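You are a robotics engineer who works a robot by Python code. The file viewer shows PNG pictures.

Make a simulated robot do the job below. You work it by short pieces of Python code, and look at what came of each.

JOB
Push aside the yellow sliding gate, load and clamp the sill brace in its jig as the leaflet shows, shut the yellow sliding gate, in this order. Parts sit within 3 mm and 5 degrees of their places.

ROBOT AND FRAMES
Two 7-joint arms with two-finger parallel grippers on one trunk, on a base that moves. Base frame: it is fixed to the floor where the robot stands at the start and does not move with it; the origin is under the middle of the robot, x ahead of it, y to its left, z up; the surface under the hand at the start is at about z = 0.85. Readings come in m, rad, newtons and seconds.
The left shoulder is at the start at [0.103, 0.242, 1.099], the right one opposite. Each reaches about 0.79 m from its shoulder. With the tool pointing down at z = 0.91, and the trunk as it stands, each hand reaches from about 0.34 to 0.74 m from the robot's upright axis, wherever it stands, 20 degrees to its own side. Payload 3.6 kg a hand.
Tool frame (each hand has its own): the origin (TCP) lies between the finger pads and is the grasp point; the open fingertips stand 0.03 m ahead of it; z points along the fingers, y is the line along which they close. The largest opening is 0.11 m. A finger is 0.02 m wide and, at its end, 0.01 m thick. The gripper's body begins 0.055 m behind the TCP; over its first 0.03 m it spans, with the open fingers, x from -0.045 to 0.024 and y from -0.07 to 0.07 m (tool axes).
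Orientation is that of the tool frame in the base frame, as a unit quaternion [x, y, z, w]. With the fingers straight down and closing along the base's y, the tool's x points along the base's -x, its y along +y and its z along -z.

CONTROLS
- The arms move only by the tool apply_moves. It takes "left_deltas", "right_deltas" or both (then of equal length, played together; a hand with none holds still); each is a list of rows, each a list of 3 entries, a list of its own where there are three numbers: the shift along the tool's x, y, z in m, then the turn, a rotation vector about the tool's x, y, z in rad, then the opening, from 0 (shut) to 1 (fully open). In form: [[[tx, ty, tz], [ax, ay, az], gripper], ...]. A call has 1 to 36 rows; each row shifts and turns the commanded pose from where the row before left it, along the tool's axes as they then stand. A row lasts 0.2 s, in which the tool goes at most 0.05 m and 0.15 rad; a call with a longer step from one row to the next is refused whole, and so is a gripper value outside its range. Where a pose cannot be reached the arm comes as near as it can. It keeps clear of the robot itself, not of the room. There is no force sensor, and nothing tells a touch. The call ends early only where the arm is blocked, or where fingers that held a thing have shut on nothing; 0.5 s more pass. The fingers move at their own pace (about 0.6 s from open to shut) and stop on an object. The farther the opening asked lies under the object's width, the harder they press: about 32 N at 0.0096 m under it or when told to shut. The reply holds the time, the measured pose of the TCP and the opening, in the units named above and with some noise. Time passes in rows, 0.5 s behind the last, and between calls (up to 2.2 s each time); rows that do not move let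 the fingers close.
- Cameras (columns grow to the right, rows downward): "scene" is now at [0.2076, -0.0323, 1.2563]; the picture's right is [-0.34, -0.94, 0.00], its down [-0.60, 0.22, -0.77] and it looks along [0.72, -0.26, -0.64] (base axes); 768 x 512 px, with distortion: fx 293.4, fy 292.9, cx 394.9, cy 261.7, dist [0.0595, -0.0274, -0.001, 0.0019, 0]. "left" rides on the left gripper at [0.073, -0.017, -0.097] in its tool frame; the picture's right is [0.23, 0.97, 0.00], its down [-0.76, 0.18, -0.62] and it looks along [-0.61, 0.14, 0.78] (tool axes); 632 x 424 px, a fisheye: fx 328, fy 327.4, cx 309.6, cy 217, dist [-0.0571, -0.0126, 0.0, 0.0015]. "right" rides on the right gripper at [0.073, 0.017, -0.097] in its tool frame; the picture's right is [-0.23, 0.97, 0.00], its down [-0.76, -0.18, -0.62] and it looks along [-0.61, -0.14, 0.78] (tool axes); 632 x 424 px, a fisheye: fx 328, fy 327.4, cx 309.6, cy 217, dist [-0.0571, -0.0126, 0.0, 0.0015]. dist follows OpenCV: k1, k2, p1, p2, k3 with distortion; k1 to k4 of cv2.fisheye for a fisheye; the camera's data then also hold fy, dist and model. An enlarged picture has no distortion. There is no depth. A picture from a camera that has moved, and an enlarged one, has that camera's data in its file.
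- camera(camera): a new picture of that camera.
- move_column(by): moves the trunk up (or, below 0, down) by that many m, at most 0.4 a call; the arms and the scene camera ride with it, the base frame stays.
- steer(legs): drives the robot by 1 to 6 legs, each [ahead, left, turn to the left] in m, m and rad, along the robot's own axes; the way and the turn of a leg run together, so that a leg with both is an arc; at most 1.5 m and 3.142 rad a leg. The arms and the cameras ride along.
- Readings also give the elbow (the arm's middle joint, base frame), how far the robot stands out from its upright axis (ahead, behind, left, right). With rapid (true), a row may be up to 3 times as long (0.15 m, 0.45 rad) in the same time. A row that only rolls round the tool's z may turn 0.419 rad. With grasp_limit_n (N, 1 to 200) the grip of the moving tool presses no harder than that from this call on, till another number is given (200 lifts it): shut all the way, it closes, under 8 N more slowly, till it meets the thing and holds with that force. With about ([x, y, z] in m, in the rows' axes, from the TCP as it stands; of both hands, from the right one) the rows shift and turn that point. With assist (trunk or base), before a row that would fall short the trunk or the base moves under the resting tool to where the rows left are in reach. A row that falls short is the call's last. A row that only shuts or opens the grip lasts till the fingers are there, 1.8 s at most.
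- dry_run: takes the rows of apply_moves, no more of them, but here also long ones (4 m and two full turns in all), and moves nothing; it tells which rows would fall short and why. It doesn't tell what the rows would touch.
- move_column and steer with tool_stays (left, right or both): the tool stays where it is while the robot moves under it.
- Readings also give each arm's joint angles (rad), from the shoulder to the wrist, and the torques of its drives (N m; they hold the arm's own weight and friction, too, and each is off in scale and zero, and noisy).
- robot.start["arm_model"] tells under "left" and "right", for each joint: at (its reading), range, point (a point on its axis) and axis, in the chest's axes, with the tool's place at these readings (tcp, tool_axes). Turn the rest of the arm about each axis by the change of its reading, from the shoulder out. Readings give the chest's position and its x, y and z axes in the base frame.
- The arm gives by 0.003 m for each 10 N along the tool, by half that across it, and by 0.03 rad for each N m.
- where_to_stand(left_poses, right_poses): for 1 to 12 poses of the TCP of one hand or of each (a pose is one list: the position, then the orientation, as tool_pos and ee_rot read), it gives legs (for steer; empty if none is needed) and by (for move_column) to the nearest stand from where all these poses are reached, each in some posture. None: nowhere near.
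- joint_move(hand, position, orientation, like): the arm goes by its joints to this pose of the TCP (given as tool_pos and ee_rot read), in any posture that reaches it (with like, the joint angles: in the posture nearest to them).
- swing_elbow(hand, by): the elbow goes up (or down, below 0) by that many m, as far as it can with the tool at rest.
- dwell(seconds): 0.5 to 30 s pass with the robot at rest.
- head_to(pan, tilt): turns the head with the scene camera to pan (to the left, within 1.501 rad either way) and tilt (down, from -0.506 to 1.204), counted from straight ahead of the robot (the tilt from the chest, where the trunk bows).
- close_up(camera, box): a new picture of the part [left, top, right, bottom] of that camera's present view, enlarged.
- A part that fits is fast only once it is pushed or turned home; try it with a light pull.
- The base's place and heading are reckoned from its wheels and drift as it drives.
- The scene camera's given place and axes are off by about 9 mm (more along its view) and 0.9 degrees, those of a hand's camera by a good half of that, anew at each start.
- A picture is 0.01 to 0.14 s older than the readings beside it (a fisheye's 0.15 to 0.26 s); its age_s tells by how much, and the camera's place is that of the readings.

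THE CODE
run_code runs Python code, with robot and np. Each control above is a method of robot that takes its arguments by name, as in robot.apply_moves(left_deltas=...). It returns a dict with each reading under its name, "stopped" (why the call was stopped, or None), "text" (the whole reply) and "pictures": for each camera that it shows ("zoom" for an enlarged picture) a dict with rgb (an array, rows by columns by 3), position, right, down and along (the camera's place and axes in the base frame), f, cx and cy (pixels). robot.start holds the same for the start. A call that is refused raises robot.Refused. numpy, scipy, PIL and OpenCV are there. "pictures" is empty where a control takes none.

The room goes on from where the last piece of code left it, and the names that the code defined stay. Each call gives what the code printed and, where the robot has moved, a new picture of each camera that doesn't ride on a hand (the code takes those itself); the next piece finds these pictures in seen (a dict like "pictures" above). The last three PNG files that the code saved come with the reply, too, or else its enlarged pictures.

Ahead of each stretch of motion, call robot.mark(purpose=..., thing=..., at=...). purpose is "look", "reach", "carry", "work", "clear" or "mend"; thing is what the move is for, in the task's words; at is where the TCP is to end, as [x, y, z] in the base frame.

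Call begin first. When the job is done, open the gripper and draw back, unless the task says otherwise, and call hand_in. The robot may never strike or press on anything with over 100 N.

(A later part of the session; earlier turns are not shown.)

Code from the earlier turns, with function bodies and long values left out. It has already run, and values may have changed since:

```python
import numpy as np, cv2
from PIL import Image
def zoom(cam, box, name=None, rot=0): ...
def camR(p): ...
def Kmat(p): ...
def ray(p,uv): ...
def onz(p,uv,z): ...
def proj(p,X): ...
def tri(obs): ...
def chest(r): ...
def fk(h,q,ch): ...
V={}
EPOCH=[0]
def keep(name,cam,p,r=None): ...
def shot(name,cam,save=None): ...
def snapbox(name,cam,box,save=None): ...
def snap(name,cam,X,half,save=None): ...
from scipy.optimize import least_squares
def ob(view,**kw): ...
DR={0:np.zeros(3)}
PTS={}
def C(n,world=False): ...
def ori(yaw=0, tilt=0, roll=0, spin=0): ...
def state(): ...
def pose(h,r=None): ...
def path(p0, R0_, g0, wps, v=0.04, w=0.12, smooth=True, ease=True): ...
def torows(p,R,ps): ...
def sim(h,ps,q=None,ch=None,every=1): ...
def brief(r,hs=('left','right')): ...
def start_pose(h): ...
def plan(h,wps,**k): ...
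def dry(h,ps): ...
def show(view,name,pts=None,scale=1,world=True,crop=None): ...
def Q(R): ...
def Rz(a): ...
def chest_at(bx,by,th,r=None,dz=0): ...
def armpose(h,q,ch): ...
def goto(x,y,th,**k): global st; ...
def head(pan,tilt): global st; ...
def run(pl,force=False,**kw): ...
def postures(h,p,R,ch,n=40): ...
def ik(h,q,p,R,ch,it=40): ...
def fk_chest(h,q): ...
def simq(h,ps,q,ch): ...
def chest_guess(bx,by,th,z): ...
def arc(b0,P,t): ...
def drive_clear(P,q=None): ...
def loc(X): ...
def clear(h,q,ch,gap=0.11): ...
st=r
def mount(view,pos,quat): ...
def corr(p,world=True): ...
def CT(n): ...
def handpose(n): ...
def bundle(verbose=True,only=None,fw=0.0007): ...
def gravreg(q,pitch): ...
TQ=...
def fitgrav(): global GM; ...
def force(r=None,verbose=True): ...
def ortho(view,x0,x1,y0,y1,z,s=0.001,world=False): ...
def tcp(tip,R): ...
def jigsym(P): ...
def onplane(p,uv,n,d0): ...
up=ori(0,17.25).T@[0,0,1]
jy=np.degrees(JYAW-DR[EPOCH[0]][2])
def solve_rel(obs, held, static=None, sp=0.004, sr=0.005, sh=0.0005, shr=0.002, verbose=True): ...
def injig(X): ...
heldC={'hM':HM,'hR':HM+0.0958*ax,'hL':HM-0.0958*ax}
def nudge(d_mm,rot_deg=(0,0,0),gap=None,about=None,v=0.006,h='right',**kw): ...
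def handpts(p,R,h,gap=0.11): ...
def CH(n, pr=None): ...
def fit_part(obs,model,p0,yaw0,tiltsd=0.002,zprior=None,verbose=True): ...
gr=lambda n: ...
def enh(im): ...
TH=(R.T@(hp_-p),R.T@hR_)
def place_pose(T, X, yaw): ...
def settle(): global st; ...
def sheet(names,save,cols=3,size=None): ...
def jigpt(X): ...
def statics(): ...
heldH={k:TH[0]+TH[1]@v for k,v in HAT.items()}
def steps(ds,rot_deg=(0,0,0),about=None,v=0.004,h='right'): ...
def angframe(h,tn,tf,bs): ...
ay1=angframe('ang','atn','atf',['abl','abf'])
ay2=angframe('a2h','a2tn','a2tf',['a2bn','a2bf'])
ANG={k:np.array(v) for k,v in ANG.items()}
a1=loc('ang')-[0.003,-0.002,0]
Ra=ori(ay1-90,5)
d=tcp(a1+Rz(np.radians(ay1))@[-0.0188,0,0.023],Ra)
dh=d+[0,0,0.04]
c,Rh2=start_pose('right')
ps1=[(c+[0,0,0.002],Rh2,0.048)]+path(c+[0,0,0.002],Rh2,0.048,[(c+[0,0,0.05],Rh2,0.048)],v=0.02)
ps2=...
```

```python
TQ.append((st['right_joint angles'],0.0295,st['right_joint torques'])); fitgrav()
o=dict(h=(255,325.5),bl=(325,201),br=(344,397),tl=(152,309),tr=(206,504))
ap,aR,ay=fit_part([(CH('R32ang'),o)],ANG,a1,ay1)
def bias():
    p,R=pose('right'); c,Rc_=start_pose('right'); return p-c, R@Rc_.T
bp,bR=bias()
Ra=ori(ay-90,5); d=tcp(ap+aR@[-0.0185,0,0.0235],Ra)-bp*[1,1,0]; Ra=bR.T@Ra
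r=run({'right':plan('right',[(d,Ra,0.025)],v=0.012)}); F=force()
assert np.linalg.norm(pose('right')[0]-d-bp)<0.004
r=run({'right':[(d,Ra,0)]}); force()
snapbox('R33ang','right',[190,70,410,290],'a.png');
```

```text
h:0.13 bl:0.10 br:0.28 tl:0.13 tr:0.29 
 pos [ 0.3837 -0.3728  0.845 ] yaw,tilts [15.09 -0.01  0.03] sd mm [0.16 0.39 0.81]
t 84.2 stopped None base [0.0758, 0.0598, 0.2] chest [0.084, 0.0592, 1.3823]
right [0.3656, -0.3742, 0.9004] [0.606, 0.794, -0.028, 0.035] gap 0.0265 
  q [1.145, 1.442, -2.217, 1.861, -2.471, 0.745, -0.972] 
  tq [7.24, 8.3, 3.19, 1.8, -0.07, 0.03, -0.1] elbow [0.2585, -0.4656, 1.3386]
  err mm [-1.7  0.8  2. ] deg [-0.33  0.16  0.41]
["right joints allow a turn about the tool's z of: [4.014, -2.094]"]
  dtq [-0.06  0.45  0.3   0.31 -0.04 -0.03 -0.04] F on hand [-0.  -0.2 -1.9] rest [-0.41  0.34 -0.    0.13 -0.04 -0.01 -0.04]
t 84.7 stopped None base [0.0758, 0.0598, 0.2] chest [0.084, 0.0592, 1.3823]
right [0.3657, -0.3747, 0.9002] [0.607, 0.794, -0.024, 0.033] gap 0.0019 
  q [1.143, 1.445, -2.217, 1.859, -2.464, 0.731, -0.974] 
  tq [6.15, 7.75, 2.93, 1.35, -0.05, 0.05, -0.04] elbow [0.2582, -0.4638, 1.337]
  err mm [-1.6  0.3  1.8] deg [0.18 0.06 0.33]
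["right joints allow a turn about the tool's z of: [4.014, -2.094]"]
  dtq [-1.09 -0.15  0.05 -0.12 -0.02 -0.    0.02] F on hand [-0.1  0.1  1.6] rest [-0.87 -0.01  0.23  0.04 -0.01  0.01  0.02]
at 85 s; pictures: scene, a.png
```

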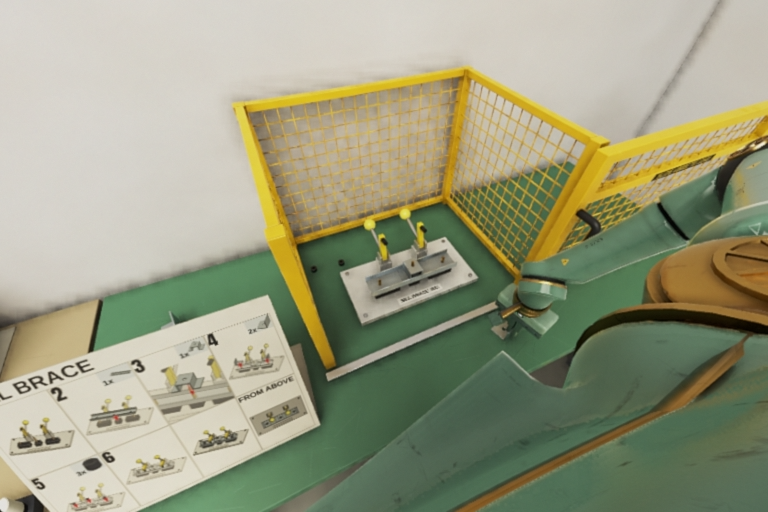

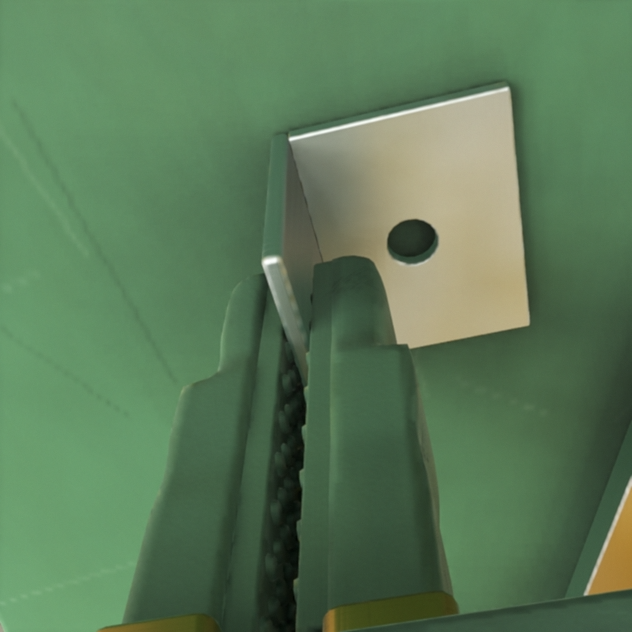

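```python
ANG['il']=np.array([-0.017,0.024,0.003]); ANG['ir']=np.array([-0.017,-0.024,0.003])
o33=dict(h=(413,242),bl=(510,87),br=(530,325),tl=(271,262),il=(289,137))
ap,aR,ay=fit_part([(CH('R33ang'),o33)],ANG,ap,ay,tiltsd=0.005)
p,R=pose('right'); TA=(R.T@(ap-p),R.T@aR); print(TA[0])
OFF=np.array([0.0045,-0.0035,-0.002]); bp,bR=bias()
e,Ra2=place_pose(TA,jigpt([0,0.0958,0.034])-OFF-[-0.0015,0,0.001],jy-90)
ps=plan('right',[(d+[0,0.005,0.06],Ra,0),([0.46,-0.24,1.02],ori(-120,5),0),(e+[-0.03,-0.01,0.05],Ra2,0),(e+[0,0,0.03],Ra2,0)],v=0.03,w=0.11)
ps+=path(ps[-1][0],Ra2,0,[(e,Ra2,0)],v=0.012); ps+=[ps[-1]]
print(len(ps),simq('right',ps,st['right_joint angles'],chest(st))[1])
robot.mark(purpose="carry", thing="sill brace angle bracket", at=(e-[0,0,0.031]).tolist())
r=run({'right':ps}); force()
snapbox('R34ang','right',[190,70,410,290],'a.png'); snapbox('R34w','right',[190,10,560,280],'b.png'); snapbox('S34z','scene',[355,222,475,302],'c.png'); snapbox('L34z','left',[85,35,160,90]);
```

```text
h:0.16 bl:0.14 br:0.08 tl:0.14 il:0.26 
 pos [ 0.3839 -0.3725  0.8495] yaw,tilts [14.98  0.08 -0.1 ] sd mm [0.17 0.37 0.68]
[0.0015 0.018  0.0508]
26 clear (0.045, 'handle', 'fore') jm [1.56 0.98 0.36 0.43 0.41 1.34 1.9 ] e 0.000 q2max 1.59 end [ 1.24  0.64 -1.7   1.21 -2.08  1.44  0.37]
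t 90.0 stopped None base [0.0758, 0.0598, 0.2] chest [0.0843, 0.0593, 1.3823]
right [0.6076, -0.1122, 0.9764] [0.999, 0.006, -0.038, 0.001] gap 0.0023 
  q [1.206, 0.653, -1.623, 1.239, -2.155, 1.482, 0.372] 
  tq [23.33, 3.28, 6.09, 1.39, -0.03, -0.04, -0.09] elbow [0.426, -0.2884, 1.2795]
  err mm [-3.8  1.1  0.4] deg [-0.09 -0.37  0.13]
["right joints allow a turn about the tool's z of: [2.967, -3.316]"]
  dtq [ 1.79  0.12 -0.03  0.2  -0.12 -0.13 -0.03] F on hand [-0.8  0.1 -1.1] rest [ 0.96 -0.   -0.47  0.32 -0.01 -0.01 -0.03]
at 90 s; pictures: scene, a.png, b.png, c.png
```

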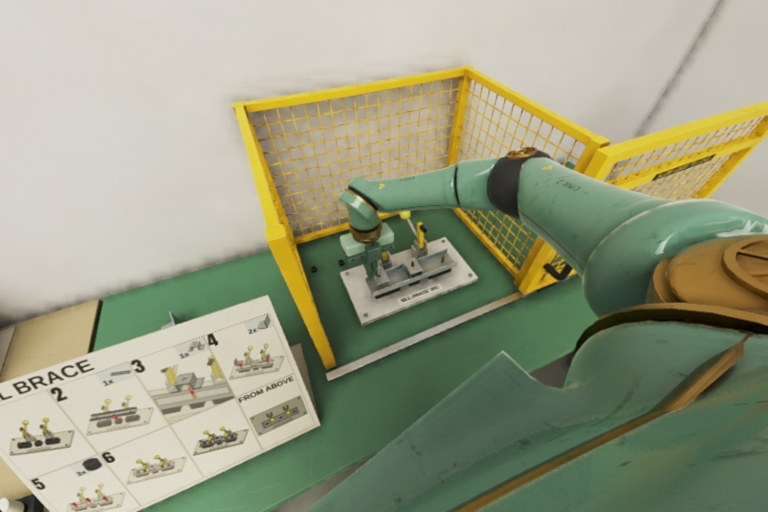

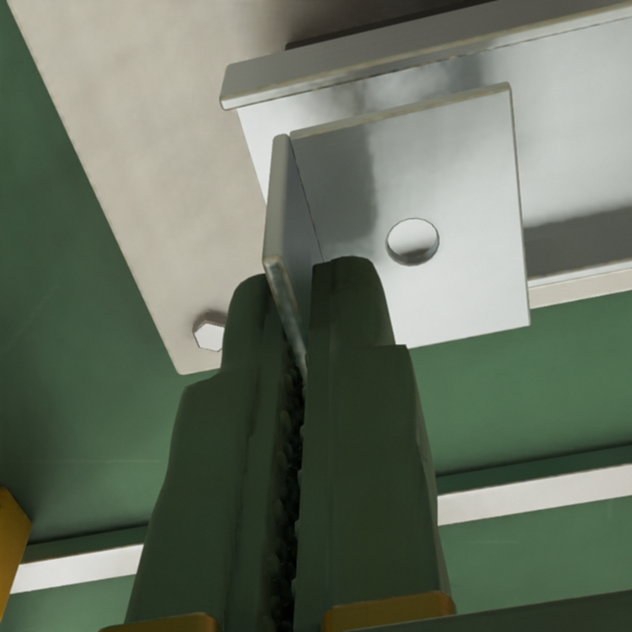

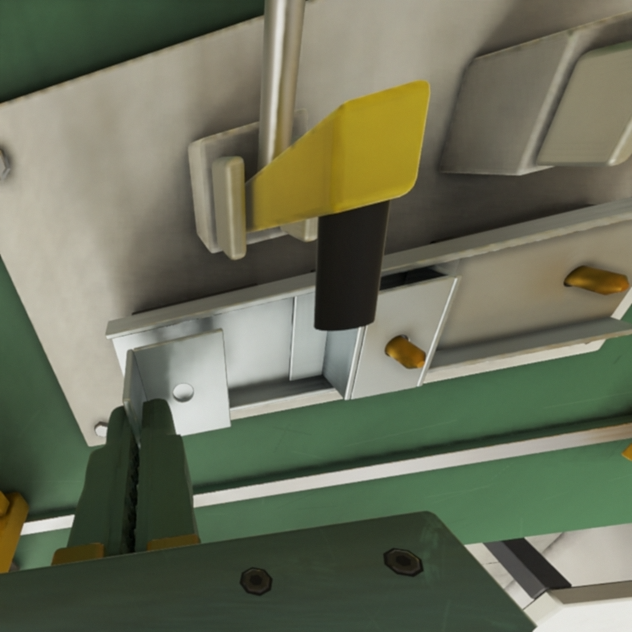

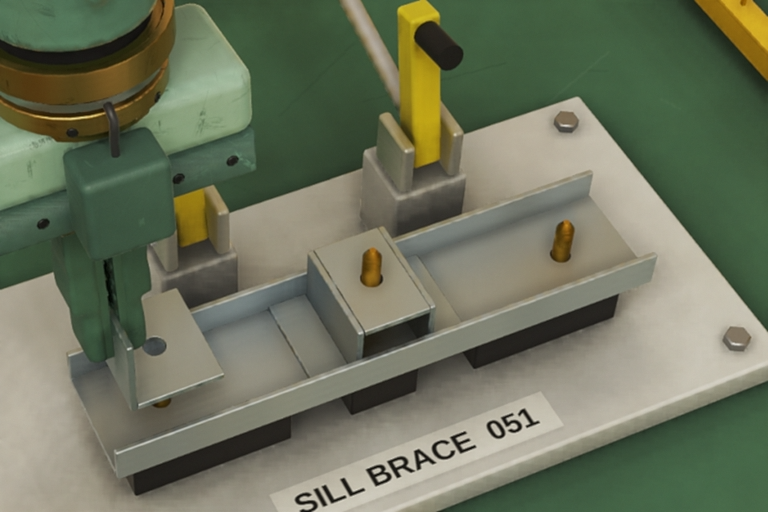

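```python
snap('R34p','right',jigpt([0,-0.04,0.035])-OFF,0.045,'a.png'); Image.fromarray(V['L34z']['rgb']).save('b.png')
```

```text
at 90 s; pictures: a.png, b.png
```

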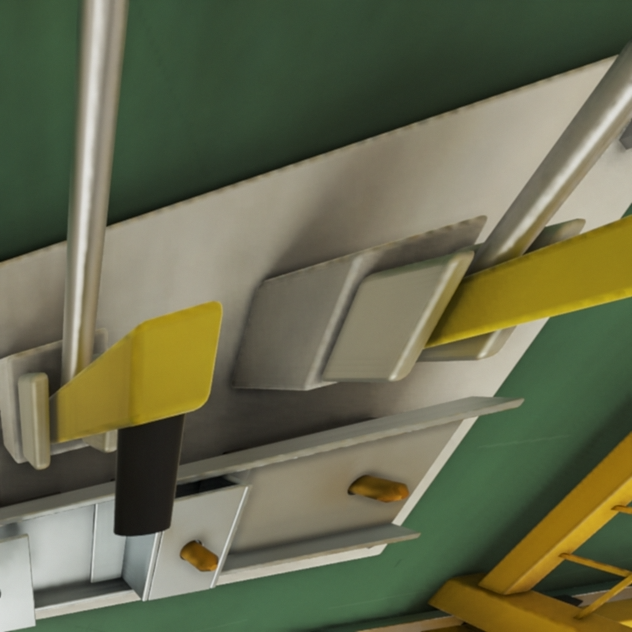

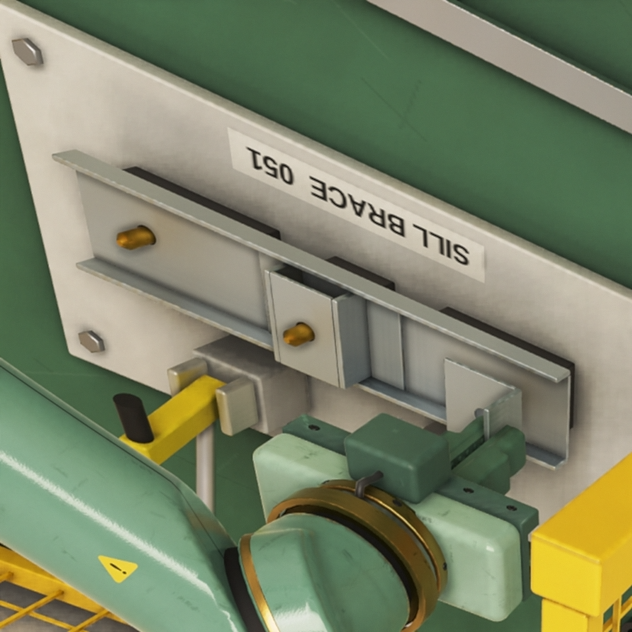

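```python
_st=statics
def statics():
    s=_st()
    for n,sx,sy in (('kcFL',-1,1),('kcFR',-1,-1),('kcBL',1,1),('kcBR',1,-1)): s[n]=jigpt([sx*0.0268-0.0005,sy*0.1255+0.0003,0.0183])
    return s
heldA={k:TA[0]+TA[1]@v for k,v in ANG.items()}
o34={'R34ang':dict(o33,bFL=(210,337),cFL=(178,375),kcBL=(222,104)),'R34w':dict(pinMc=(422,361),pinRc=(628,286)),
'S34z':dict(h=(154.5,346),bl=(177,289),br=(224,376),ir=(137,404),pinL=(159.5,366),pinR=(566,221),pinM=(372.5,248),bFR=(737.5,336.5),kcFL=(117,453),kcBL=(67,355),kcFR=(657,255),kcBR=(592,172)),
'L34z':dict(br=(445,358),h=(481,414),bFR=(27,52),bBR=(90,342),pinR=(117,240),pinM=(283,336),kcFL=(564,379),kcBL=(559,467),kcFR=(52,156),kcBR=(76,265))}
p_,R_,H=solve_rel(o34,heldA,statics())
for k in ['h','bl','br','il']: print(k,injig(H[k]))
p_,R_,H2=solve_rel({k:v for k,v in o34.items() if k[0]=='R'},heldA,statics(),verbose=False); print(injig(H2['h']))
p_,R_,H2=solve_rel({k:v for k,v in o34.items() if k[0]!='R'},heldA,statics(),verbose=False); print(injig(H2['h']))
```

```text
R34ang.h:0.2 R34ang.bl:0.1 R34ang.br:0.1 R34ang.tl:0.2 R34ang.il:0.3 R34ang.bFL:0.4 R34ang.cFL:0.5 R34ang.kcBL:0.5 R34w.pinMc:1.5 R34w.pinRc:1.1 S34z.h:0.2 S34z.bl:0.8 S34z.br:1.5 S34z.ir:0.5 S34z.pinL:1.1 S34z.pinR:0.4 S34z.pinM:1.2 S34z.bFR:0.1 S34z.kcFL:0.9 S34z.kcBL:0.5 S34z.kcFR:0.6 S34z.kcBR:0.4 L34z.br:1.4 L34z.h:2.2 L34z.bFR:1.0 L34z.bBR:0.4 L34z.pinR:0.8 L34z.pinM:1.6 L34z.kcFL:3.9 L34z.kcBL:2.3 L34z.kcFR:0.5 L34z.kcBR:0.3 
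hand true-reading mm [ 8.  -3.8  0.8] deg [-0.43  0.09  0.08] in hand [-0.2 -0.1  0.4] [-0.01 -0.    0.04] sd [0.41 0.37 0.43]
h [ 1.2 96.2 39. ]
bl [25.3 76.2 39.3]
br [-22.7  76.1  39. ]
il [ 25.2 113.2  38.9]
hand true-reading mm [ 8.5 -5.   2.3] deg [-0.11 -0.1   0.02] in hand [-0. -0.  0.] [-0.03  0.01  0.  ] sd [0.54 0.54 0.66]
[ 2.1 95.2 40.8]
hand true-reading mm [ 6.5 -3.2  1.6] deg [ 0.12  0.06 -0.18] in hand [ 0.1  0.  -0. ] [ 0.02 -0.01  0.03] sd [1.45 0.72 2.08]
[-0.  97.1 40.1]
at 90 s; pictures: none, as the robot has not moved
```

```python
def along_up(c,uv,base,up):
    o,d=ray(c,uv); A=np.c_[up,-d]; s=np.linalg.lstsq(A,o-base,rcond=None)[0]; return s[0],np.linalg.norm(A@s-(o-base))
print(along_up(CT('R22chan'),(297,453),heldC['hM'],up),along_up(CT('R22chan'),(360,511),heldC['hR'],up))
print(along_up(CT('R30m'),(322,495),heldH['hat'],TH[1][:,2]))
for v in ('S34z','L34z'):
    s=statics(); c=C(v); print(v,{k:(np.array(uv)-proj(c,s[k] if k in s else loc(k))[0]).round(1).tolist() for k,uv in o34[v].items() if k not in heldA})
show('S34z','a.png',[],scale=4,crop=[50,270,260,490]); show('L34z','b.png',[],scale=4,crop=[420,330,600,490])
```

```text
(np.float64(0.046308135296282485), np.float64(0.00033471165652945966)) (np.float64(0.01935459315684694), np.float64(0.0005933666436499128))
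(np.float64(0.018289941127041152), np.float64(0.0004001013304818629))
S34z {'pinL': [1.8, 0.2], 'pinR': [0.8, 1.1], 'pinM': [1.3, -0.9], 'bFR': [1.8, 1.9], 'kcFL': [1.9, 1.5], 'kcBL': [0.1, 1.0], 'kcFR': [3.0, 2.3], 'kcBR': [2.4, 1.5]}
L34z {'bFR': [6.6, 0.9], 'bBR': [3.7, 0.4], 'pinR': [2.4, -2.4], 'pinM': [0.1, -3.5], 'kcFL': [10.2, 0.3], 'kcBL': [6.7, -0.6], 'kcFR': [4.0, 0.6], 'kcBR': [3.4, 0.2]}
at 90 s; pictures: a.png, b.png
```

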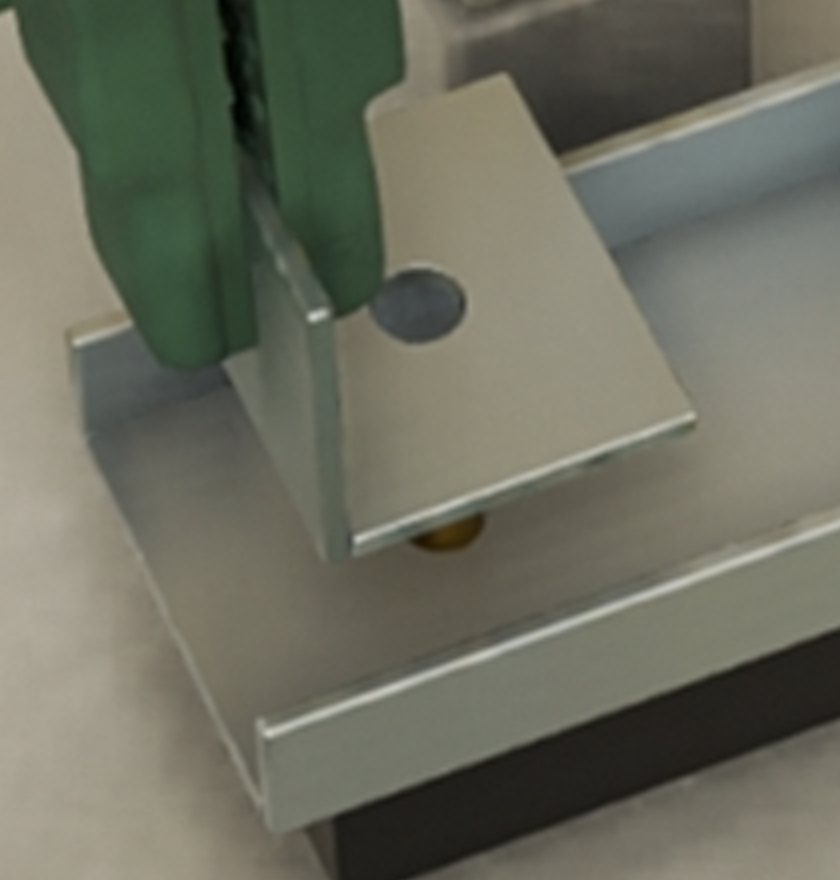

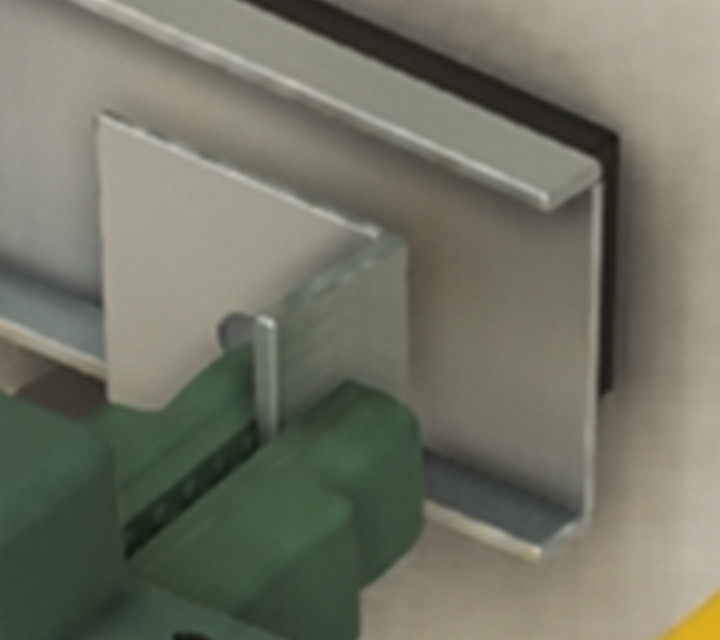

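```python
o34['S34z'].update(h=(154.4,345.4),bl=(176,288),br=(223.4,373.6),ir=(138,405.5),tr=(129,348.5),kcFL=(116,451.5),kcBL=(68,354.5))
o34['L34z'].update(kcFL=(556.5,380.5),kcBL=(554.6,467.6),h=(479.5,413),br=(445.2,358.4),tr=(486.1,409.6))
p_,R_,H=solve_rel(o34,heldA,statics())
for k in ['h','bl','br','il']: print(k,injig(H[k]))
p_,R_,H2=solve_rel({k:v for k,v in o34.items() if k[0]!='R'},heldA,statics(),verbose=False); print(injig(H2['h']))
```

```text
R34ang.h:0.2 R34ang.bl:0.1 R34ang.br:0.1 R34ang.tl:0.2 R34ang.il:0.3 R34ang.bFL:0.4 R34ang.cFL:0.6 R34ang.kcBL:0.7 R34w.pinMc:1.6 R34w.pinRc:1.0 S34z.h:0.1 S34z.bl:0.5 S34z.br:0.7 S34z.ir:0.3 S34z.pinL:0.9 S34z.pinR:0.3 S34z.pinM:1.1 S34z.bFR:0.1 S34z.kcFL:0.9 S34z.kcBL:0.7 S34z.kcFR:0.6 S34z.kcBR:0.4 S34z.tr:0.2 L34z.br:1.0 L34z.h:2.2 L34z.bFR:0.9 L34z.bBR:0.7 L34z.pinR:0.9 L34z.pinM:1.6 L34z.kcFL:1.1 L34z.kcBL:1.1 L34z.kcFR:0.4 L34z.kcBR:0.4 L34z.tr:1.0 
hand true-reading mm [ 7.8 -3.6  0.7] deg [-0.46 -0.01  0.19] in hand [-0.2 -0.1  0.4] [-0.02  0.01  0.01] sd [0.37 0.34 0.42]
h [ 1.1 96.3 38.9]
bl [25.2 76.4 39.3]
br [-22.8  76.2  38.9]
il [ 25.  113.4  38.9]
hand true-reading mm [ 6.3 -3.   1.6] deg [-0.   -0.04  0.09] in hand [ 0.1  0.  -0. ] [ 0.    0.   -0.01] sd [1.29 0.64 1.86]
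[-0.1 97.3 40.1]
at 90 s; pictures: none, as the robot has not moved
```

```python
F=steps([[-1.0,-0.5,-6],[0,0,-11.5]],v=0.005)
snapbox('R35ang','right',[190,70,410,290],'a.png'); snapbox('S35z','scene',[355,222,475,302],'b.png');
```

```text
t 91.2 stopped None base [0.0758, 0.0598, 0.2] chest [0.0842, 0.0598, 1.3823]
right [0.6087, -0.1131, 0.9604] [0.999, 0.005, -0.042, -0.004] gap 0.0023 
  q [1.171, 0.635, -1.618, 1.19, -2.142, 1.449, 0.353] 
  tq [22.0, 4.18, 5.42, -0.14, -0.57, 0.02, -0.12] elbow [0.4236, -0.283, 1.2693]
  err mm [-1.7  0.7  1.9] deg [ 0.48  0.09 -0.01]
["right joints allow a turn about the tool's z of: [2.967, -3.316]"]
  dtq [ 0.52  0.84 -0.47 -1.36 -0.67 -0.07 -0.06] F on hand [-1.6  2.8  0.5] rest [ 0.27 -0.96 -0.09 -0.16 -0.03  0.03 -0.06]
at 91 s; pictures: scene, a.png, b.png
```

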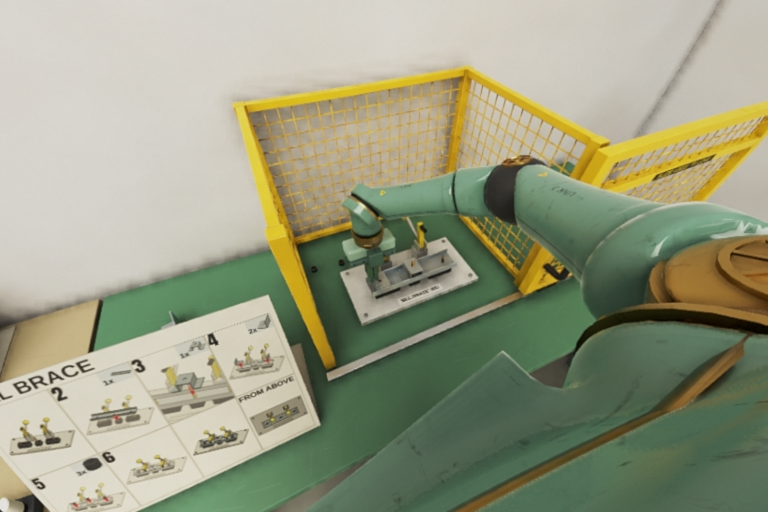

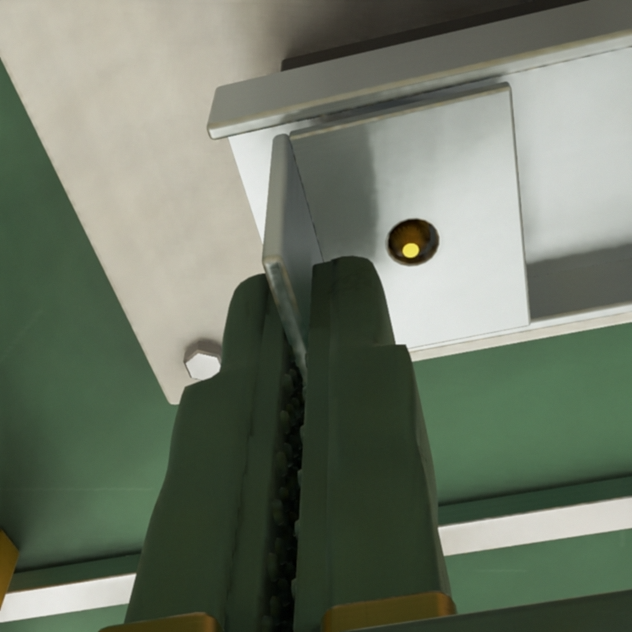

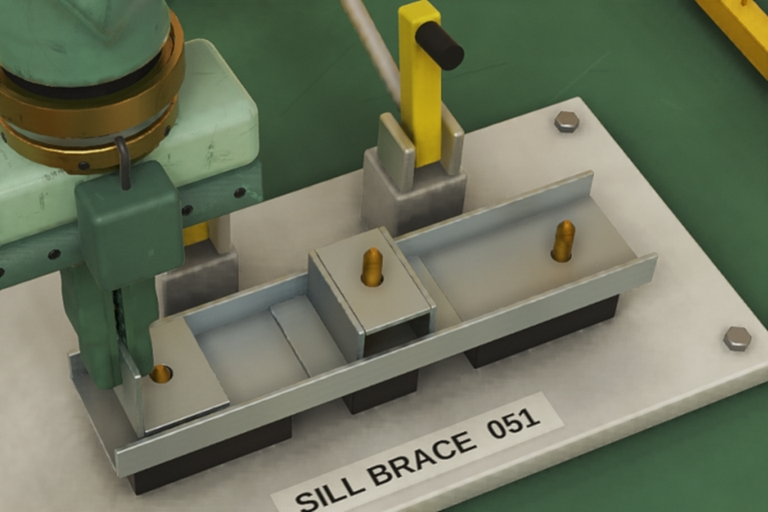

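```python
F=steps([[-0.8,1.2,-3],[0,0,-14.5]],v=0.004)
snapbox('R36ang','right',[190,70,410,290],'a.png'); snapbox('S36z','scene',[355,222,475,302],'b.png');
```

```text
t 92.6 stopped None base [0.0758, 0.0598, 0.198] chest [0.0828, 0.0604, 1.3823]
right [0.6084, -0.1118, 0.9464] [0.999, 0.005, -0.041, 0.001] gap 0.0023 
  q [1.148, 0.604, -1.618, 1.138, -2.143, 1.428, 0.346] 
  tq [14.08, 0.47, 2.39, -0.1, -0.12, -0.75, -0.13] elbow [0.4224, -0.2772, 1.2626]
  err mm [-1.2  0.8  5.4] deg [-0.09 -0.02  0.02]
["right joints allow a turn about the tool's z of: [2.967, -3.316]"]
  dtq [-7.51 -2.84 -3.29 -1.31 -0.21 -0.84 -0.07] F on hand [-2.5 -2.4 19. ] rest [-0.15 -1.36  0.18 -0.66  0.    0.04 -0.07]
at 93 s; pictures: scene, a.png, b.png
```

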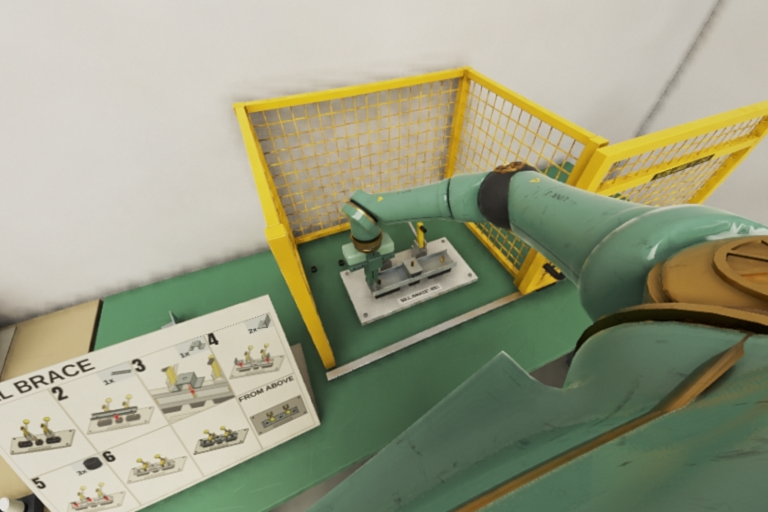

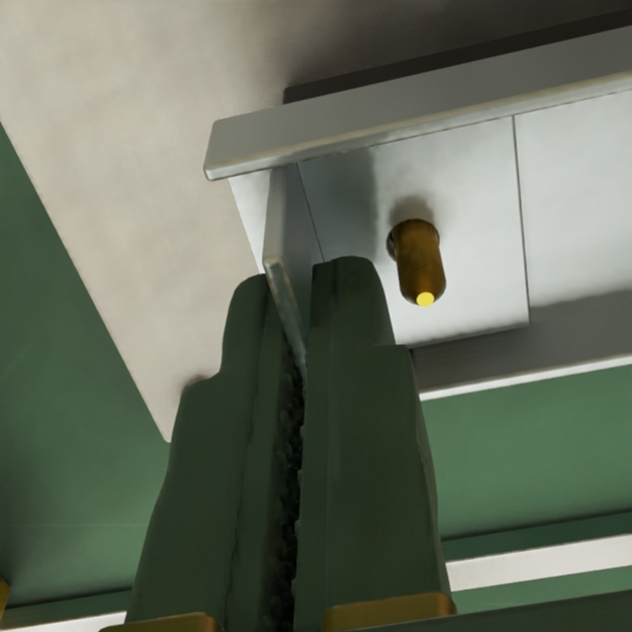

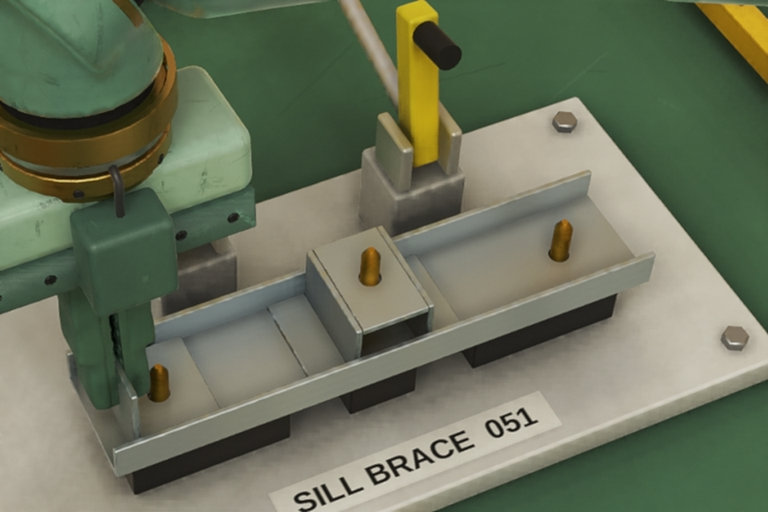

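```python
print(along_up(CT('R36ang'),(425.5,299.5),heldA['h'],TA[1][:,2]),along_up(CT('R35ang'),(410.5,250),heldA['h'],TA[1][:,2]))
show('S36z','a.png',[],scale=4,crop=[50,280,260,490])
e,Ra2=start_pose('right'); e=e+[0,0,0.003]
ps1=[(e,Ra2,0.014)]+path(e,Ra2,0.014,[(e+[0,0,0.05],Ra2,0.02)],v=0.02)
b_=st['robot x, y, heading']; P=(0.065,0.39,42)
def carryframe(X,yaw,P,tilt):  # pose now that becomes X,yaw at stand P
    b_=st['robot x, y, heading']; a=b_[2]-np.radians(P[2]); return Rz(a)@(np.array(X)-[P[0],P[1],0])+[b_[0],b_[1],0], ori(yaw+np.degrees(a),tilt)
top,Rt=carryframe([0.69,0.37,1.37],-20,P,8); print(top)
ps2=path(ps1[-1][0],Ra2,0.02,[([0.6,-0.16,1.1],ori(-150,7),0.03),(top,Rt,0.04)],v=0.04,w=0.14)
q1,t=simq('right',ps1+ps2,st['right_joint angles'],chest(st)); print(len(ps2),t); print(drive_clear(P,q1)); dry('right',ps1+ps2)
ch=chest_at(*P); p,R=armpose('right',q1,ch); R2=ori(15,12); d2=tcp(loc('a2h')+Rz(np.radians(105))@[-0.0185,0,0.023],R2)
q2=sim('right',path(p,R,0.04,[(d2+[0,0,0.15],R2,0.04),(d2,R2,0.04)]),q1,ch,every=3)
```

```text
(np.float64(0.01884746072027106), np.float64(0.000636054390513305)) (np.float64(0.002710774133155932), np.float64(0.0005343859373886025))
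[ 0.6033 -0.2761  1.37  ]
18 clear (0.083, 'wallL', 'hand') jm [0.62 1.   0.48 0.9  0.72 0.71 0.58] e 0.000 q2max 1.03 end [ 2.35  1.03 -2.08  1.5  -2.11  2.16 -2.43]
(0.067, 'wallL', 'hand')
every row is in reach
0 [0.692 0.369 1.35 ] [ 2.31  1.06 -2.07  1.54 -2.1   2.1  -2.42] 0.0 el [0.53 0.13 1.49] (0.151, 'wallL', 'upper')
3 [0.705 0.365 1.233] [ 2.06  1.17 -2.06  1.65 -2.09  1.74 -2.4 ] 0.0 el [0.53 0.11 1.44] (0.112, 'wallL', 'upper')
6 [0.717 0.36  1.116] [ 1.78  1.17 -2.07  1.6  -2.06  1.34 -2.45] 0.0 el [0.54 0.12 1.4 ] (0.078, 'wallL', 'upper')
9 [0.725 0.357 0.998] [ 1.48  1.05 -2.07  1.4  -1.99  0.97 -2.45] 0.0 el [0.55 0.15 1.35] (0.061, 'leafTop', 'hand')
12 [0.725 0.357 0.9  ] [ 1.21  0.87 -2.02  1.09 -1.86  0.74 -2.47] 0.0 el [0.54 0.2  1.29] (0.04, 'leafLow', 'hand')
at 93 s; pictures: scene, a.png
```

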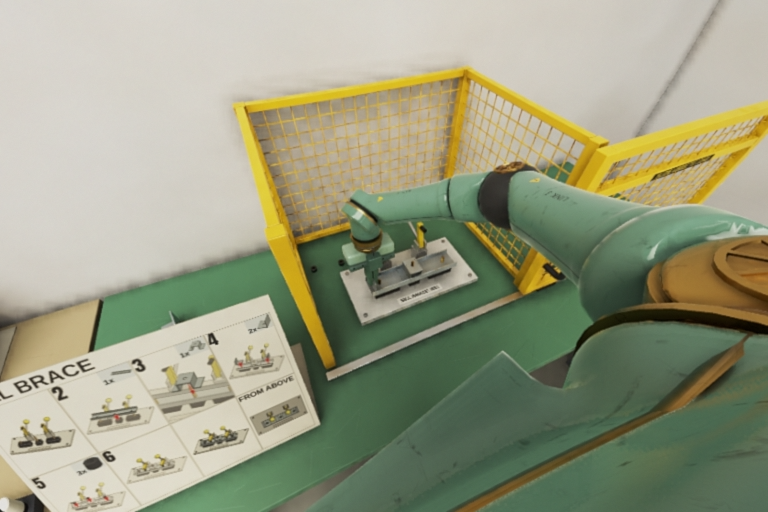

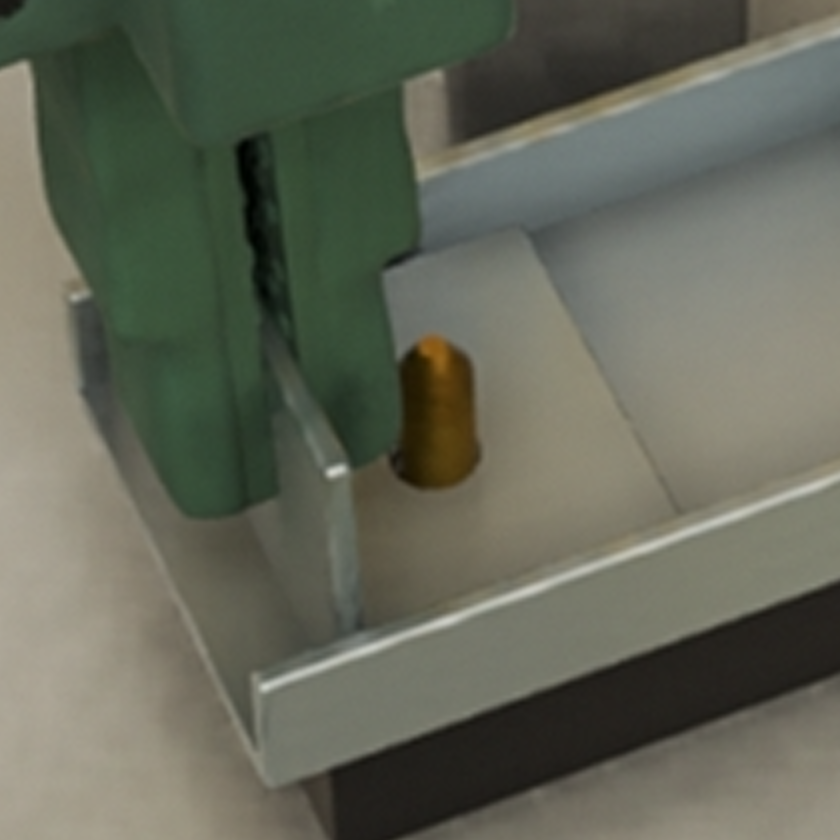

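```python
robot.mark(purpose="clear", thing="sill brace angle bracket", at=ps1[-1][0].tolist())
r=run({'right':ps1})
robot.mark(purpose="reach", thing="second sill brace angle bracket", at=d2.tolist())
r=run({'right':ps2}); snapbox('S37z','scene',[355,222,475,302],'c.png')
assert drive_clear(P)[0]>0.04
r=goto(*P)
shot('S38','scene'); shot('R38','right'); shot('L38','left')
show('R38','a.png',[PTS[k] for k in ['a2tf','a2tn','a2h','ballL','ballR','bFL','bFR']],scale=2); snap('R38ang','right',loc('a2h'),0.1,'b.png');
```

```text
t 94.0 stopped None base [0.0758, 0.0598, 0.2] chest [0.084, 0.0613, 1.3821]
right [0.6074, -0.115, 0.9939] [0.999, 0.006, -0.041, 0.001] gap 0.0198 
  q [1.237, 0.686, -1.628, 1.295, -2.154, 1.518, 0.377] 
  tq [22.55, 2.04, 6.33, 0.83, 0.1, 0.1, -0.07] elbow [0.4229, -0.2959, 1.2876]
  err mm [-2.2 -2.4 -0.1] deg [-0.09 -0.02  0.13]
["right joints allow a turn about the tool's z of: [2.967, -3.491]"]
t 98.1 stopped None base [0.0758, 0.0598, 0.2] chest [0.084, 0.061, 1.3821]
right [0.6037, -0.2777, 1.3699] [0.424, 0.903, -0.028, 0.062] gap 0.038 
  q [2.354, 1.038, -2.075, 1.515, -2.114, 2.162, -2.431] 
  tq [16.1, -10.46, 6.53, -1.49, -0.19, -0.05, -0.05] elbow [0.3398, -0.3932, 1.4972]
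  err mm [ 0.4 -1.6 -0.1] deg [0.23 0.04 0.36]
["right joints allow a turn about the tool's z of: [5.76, -0.524]"]
t 100.7 stopped None base [0.0657, 0.383, 0.709] chest [0.0731, 0.387, 1.382]
left [0.1556, 0.6535, 1.6095] [-0.353, 0.933, 0.014, 0.064] gap 0.1099 
  q [2.894, 0.529, -1.794, 1.555, -1.557, 2.532, -3.018] 
  tq [6.51, -1.3, 3.43, -4.38, 0.1, -0.05, -0.02] elbow [-0.0918, 0.7378, 1.6536]
right [0.6903, 0.3501, 1.3695] [0.181, 0.981, -0.012, 0.068] gap 0.038 
  q [2.356, 1.037, -2.075, 1.515, -2.114, 2.164, -2.429] 
  tq [16.7, -9.86, 6.76, -1.96, -0.14, -0.06, -0.06] elbow [0.5202, 0.1148, 1.4955]
[]
at 101 s; pictures: scene, c.png, a.png, b.png
```

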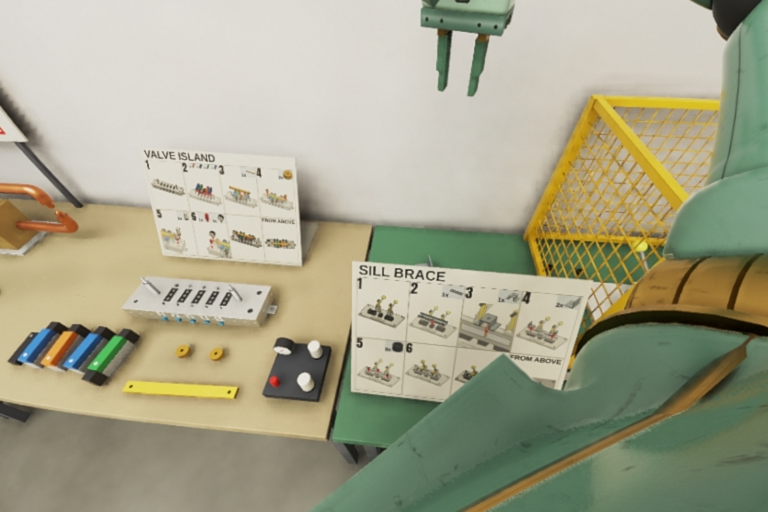

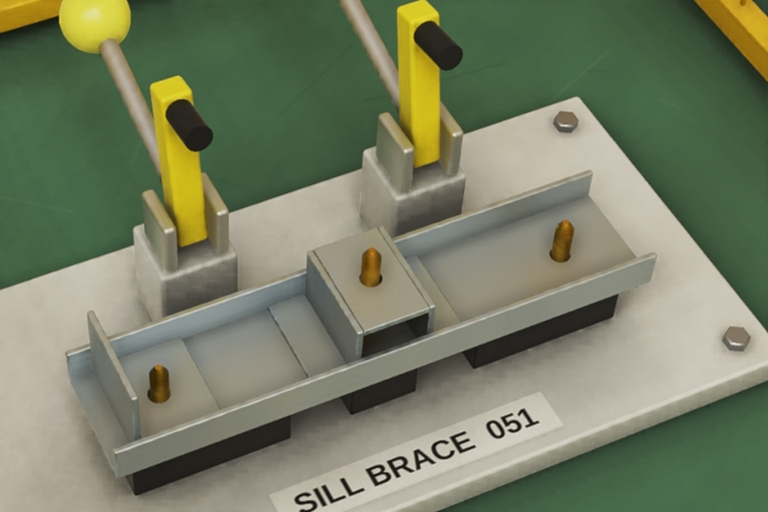

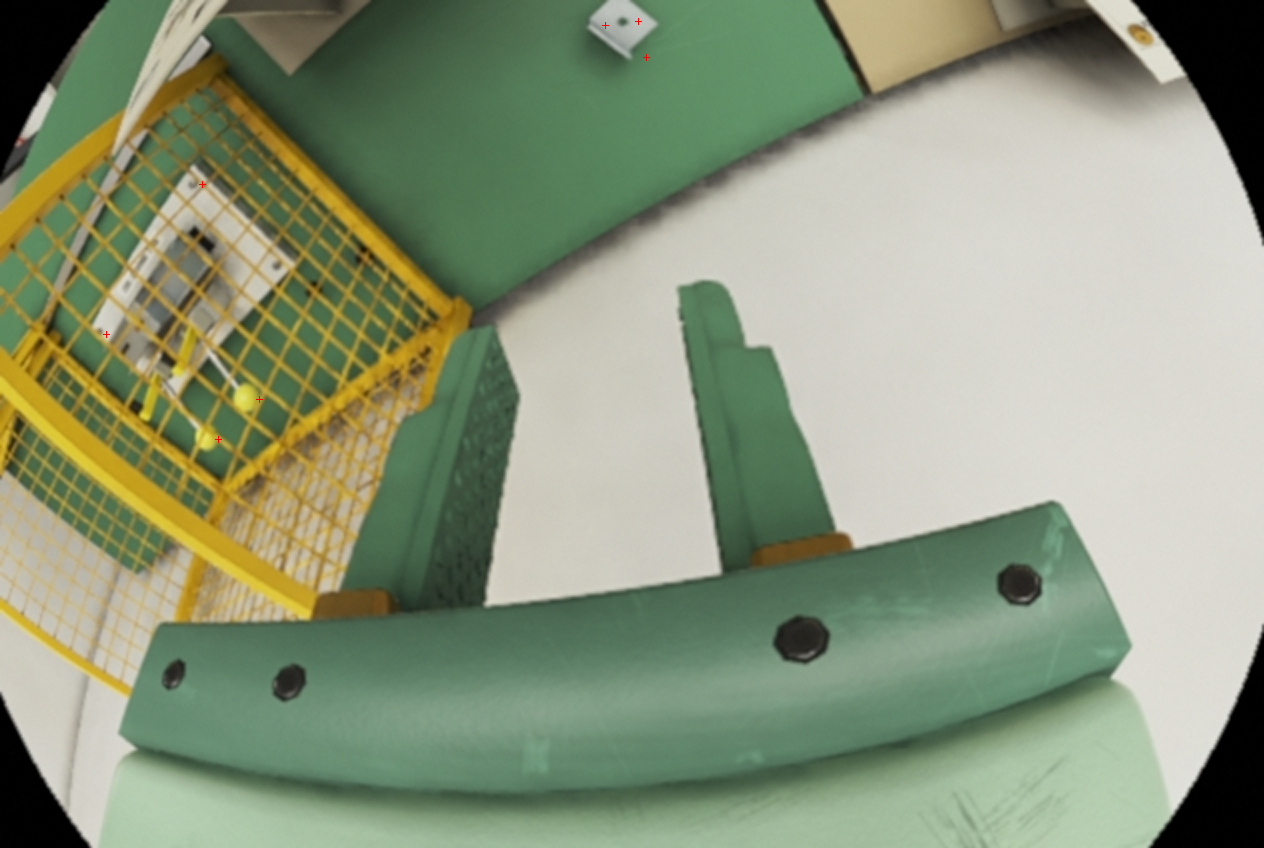

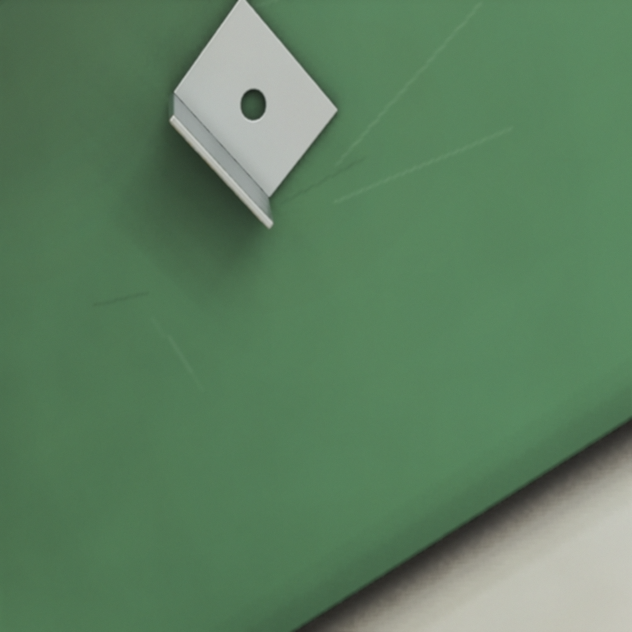

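```python
def localize(obs):
    D=[(ray(C(v),uv),PTS[k],k,V[v]['f']) for v,o in obs.items() for k,uv in o.items()]
    def res(x):
        return np.concatenate([np.cross(Rz(-x[2])@(X-[x[0],x[1],0])-o,d) for (o,d),X,k,f in D])
    s=least_squares(res,DR[EPOCH[0]]); DR[EPOCH[0]]=s.x; print('drift',s.x,'res mm',(np.linalg.norm(s.fun.reshape(-1,3),axis=1)*1000).round(1))
localize({'R38ang':dict(a2h=(253,104.5),a2bf=(338,110),a2tn=(172,119),a2tf=(271,225)),'R38':dict(ballL=(122.3,198.5),ballR=(103,219),bFL=(96,92),bBL=(138.3,132.5))})
a2=loc('a2h'); ay2l=ay2-np.degrees(DR[EPOCH[0]][2])
R2=ori(ay2l-90,12); d2=tcp(a2+Rz(np.radians(ay2l))@[-0.0185,0,0.023],R2)
ps=plan('right',[(d2+[0,0,0.15],R2,0.04)],v=0.035); ps=ps[:-1]+path(ps[-2][0],ps[-2][1],0.04,[(d2+[0,0,0.14],R2,0.04),(d2+[0,0,0.045],R2,0.04)],v=0.022)
print(simq('right',ps,st['right_joint angles'],chest(st))[1])
robot.mark(purpose="reach", thing="second sill brace angle bracket", at=d2.tolist())
r=run({'right':ps+[ps[-1]]}); force()
shot('R39','right','a.png'); snap('R39ang','right',a2+[0,0,0.02],0.06,'b.png');
```

```text
drift [0.0159 0.0095 0.0114] res mm [0.4 0.4 0.3 0.3 1.9 1.8 0.6 0.8]
clear (0.057, 'wallL', 'upper') jm [0.65 1.36 0.49 0.84 0.75 0.75 0.54] e 0.000 q2max 1.18 end [ 1.34  0.96 -2.05  1.28 -1.97  0.85 -2.4 ]
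t 105.2 stopped None base [0.0658, 0.3827, 0.709] chest [0.0727, 0.3856, 1.3819]
right [0.7181, 0.3451, 0.9467] [-0.124, 0.987, 0.014, 0.104] gap 0.038 
  q [1.346, 0.965, -2.054, 1.302, -1.983, 0.853, -2.382] 
  tq [19.45, 3.7, 5.28, -0.68, 0.03, -0.02, -0.05] elbow [0.5494, 0.1531, 1.3176]
  err mm [-0.8 -0.5  1.6] deg [ 0.11 -0.02  0.05]
["right joints allow a turn about the tool's z of: [5.934, -0.698]"]
  dtq [ 1.31 -0.18  0.02 -0.1   0.13  0.12  0.01] F on hand [ 1.2  0.5 -2.6] rest [ 0.71 -0.38 -0.27 -0.27  0.06 -0.01  0.01]
at 105 s; pictures: scene, a.png, b.png
```

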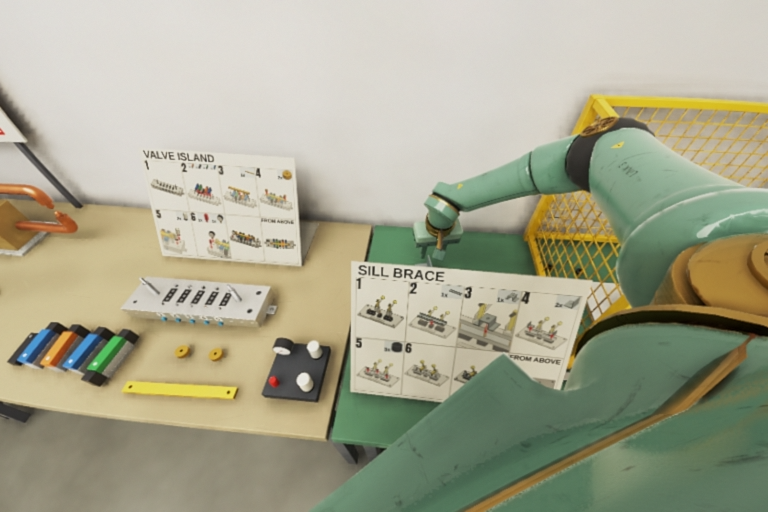

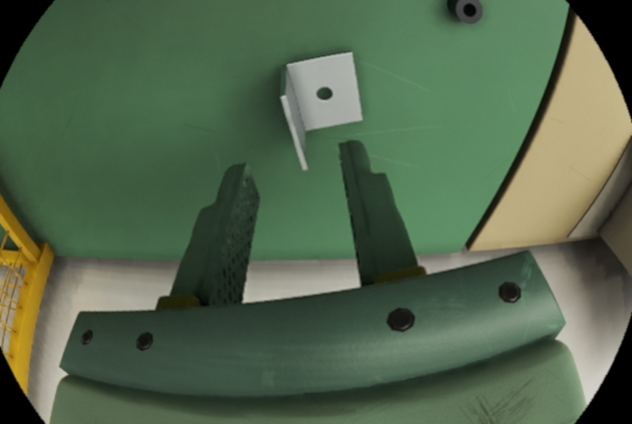

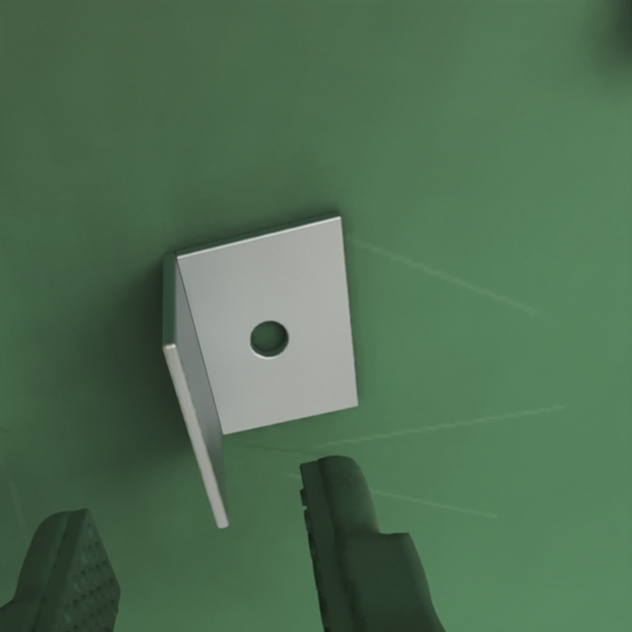

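```python
snapbox('R39bu','right',[440,0,495,40],'b.png')
o=dict(h=(269.5,339.5),bl=(341,216),br=(358,405),tl=(170,347),tr=(223,525),il=(177,256),ir=(224,434))
ap,aR,ay=fit_part([(CH('R39ang'),o)],ANG,a2,ay2l)
bp,bR=bias()
R2=ori(ay-90,12); d2=tcp(ap+aR@[-0.0185,-0.0015,0.0235],R2)-bp*[1,1,0]; R2=bR.T@R2
r=run({'right':plan('right',[(d2,R2,0.03)],v=0.011)}); F=force()
snapbox('R40ang','right',[190,70,410,290],'c.png')
assert np.linalg.norm(pose('right')[0]-d2-bp)<0.004
r=run({'right':[(d2,R2,0)]}); force()
snapbox('R41ang','right',[190,70,410,290],'a.png');
```

```text
h:0.13 bl:0.15 br:0.27 tl:0.13 tr:0.26 il:0.32 ir:0.33 
 pos [0.7215 0.3644 0.8486] yaw,tilts [103.91   0.01  -0.  ] sd mm [0.42 0.14 0.71]
t 106.7 stopped None base [0.0658, 0.3826, 0.709] chest [0.0727, 0.3856, 1.3819]
right [0.7202, 0.3458, 0.9029] [-0.12, 0.987, 0.013, 0.105] gap 0.0309 
  q [1.218, 0.869, -2.019, 1.122, -1.909, 0.759, -2.416] 
  tq [18.47, 4.55, 4.97, -1.08, -0.01, -0.18, -0.05] elbow [0.5431, 0.1782, 1.2862]
  err mm [-2.   0.   1.4] deg [ 0.17 -0.15  0.01]
["right joints allow a turn about the tool's z of: [5.934, -0.524]"]
  dtq [-0.2  -0.71  0.48 -0.2   0.07 -0.04  0.01] F on hand [ 0.1 -0.5 -0.3] rest [-0.43 -0.42  0.26 -0.36  0.04  0.03  0.01]
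t 107.2 stopped None base [0.0658, 0.3826, 0.709] chest [0.0728, 0.3855, 1.3819]
right [0.7205, 0.346, 0.9032] [-0.12, 0.987, 0.013, 0.105] gap 0.0022 
  q [1.218, 0.869, -2.019, 1.122, -1.908, 0.761, -2.417] 
  tq [19.88, 5.44, 4.49, -0.84, -0.23, -0.16, -0.11] elbow [0.5431, 0.1782, 1.2862]
  err mm [-1.7  0.2  1.7] deg [ 0.17 -0.15  0.01]
["right joints allow a turn about the tool's z of: [5.934, -0.524]"]
  dtq [ 1.21  0.18 -0.    0.04 -0.15 -0.02 -0.05] F on hand [-0.2  0.3 -1.6] rest [ 0.52 -0.19 -0.25  0.31 -0.07  0.   -0.05]
at 107 s; pictures: scene, b.png, c.png, a.png
```

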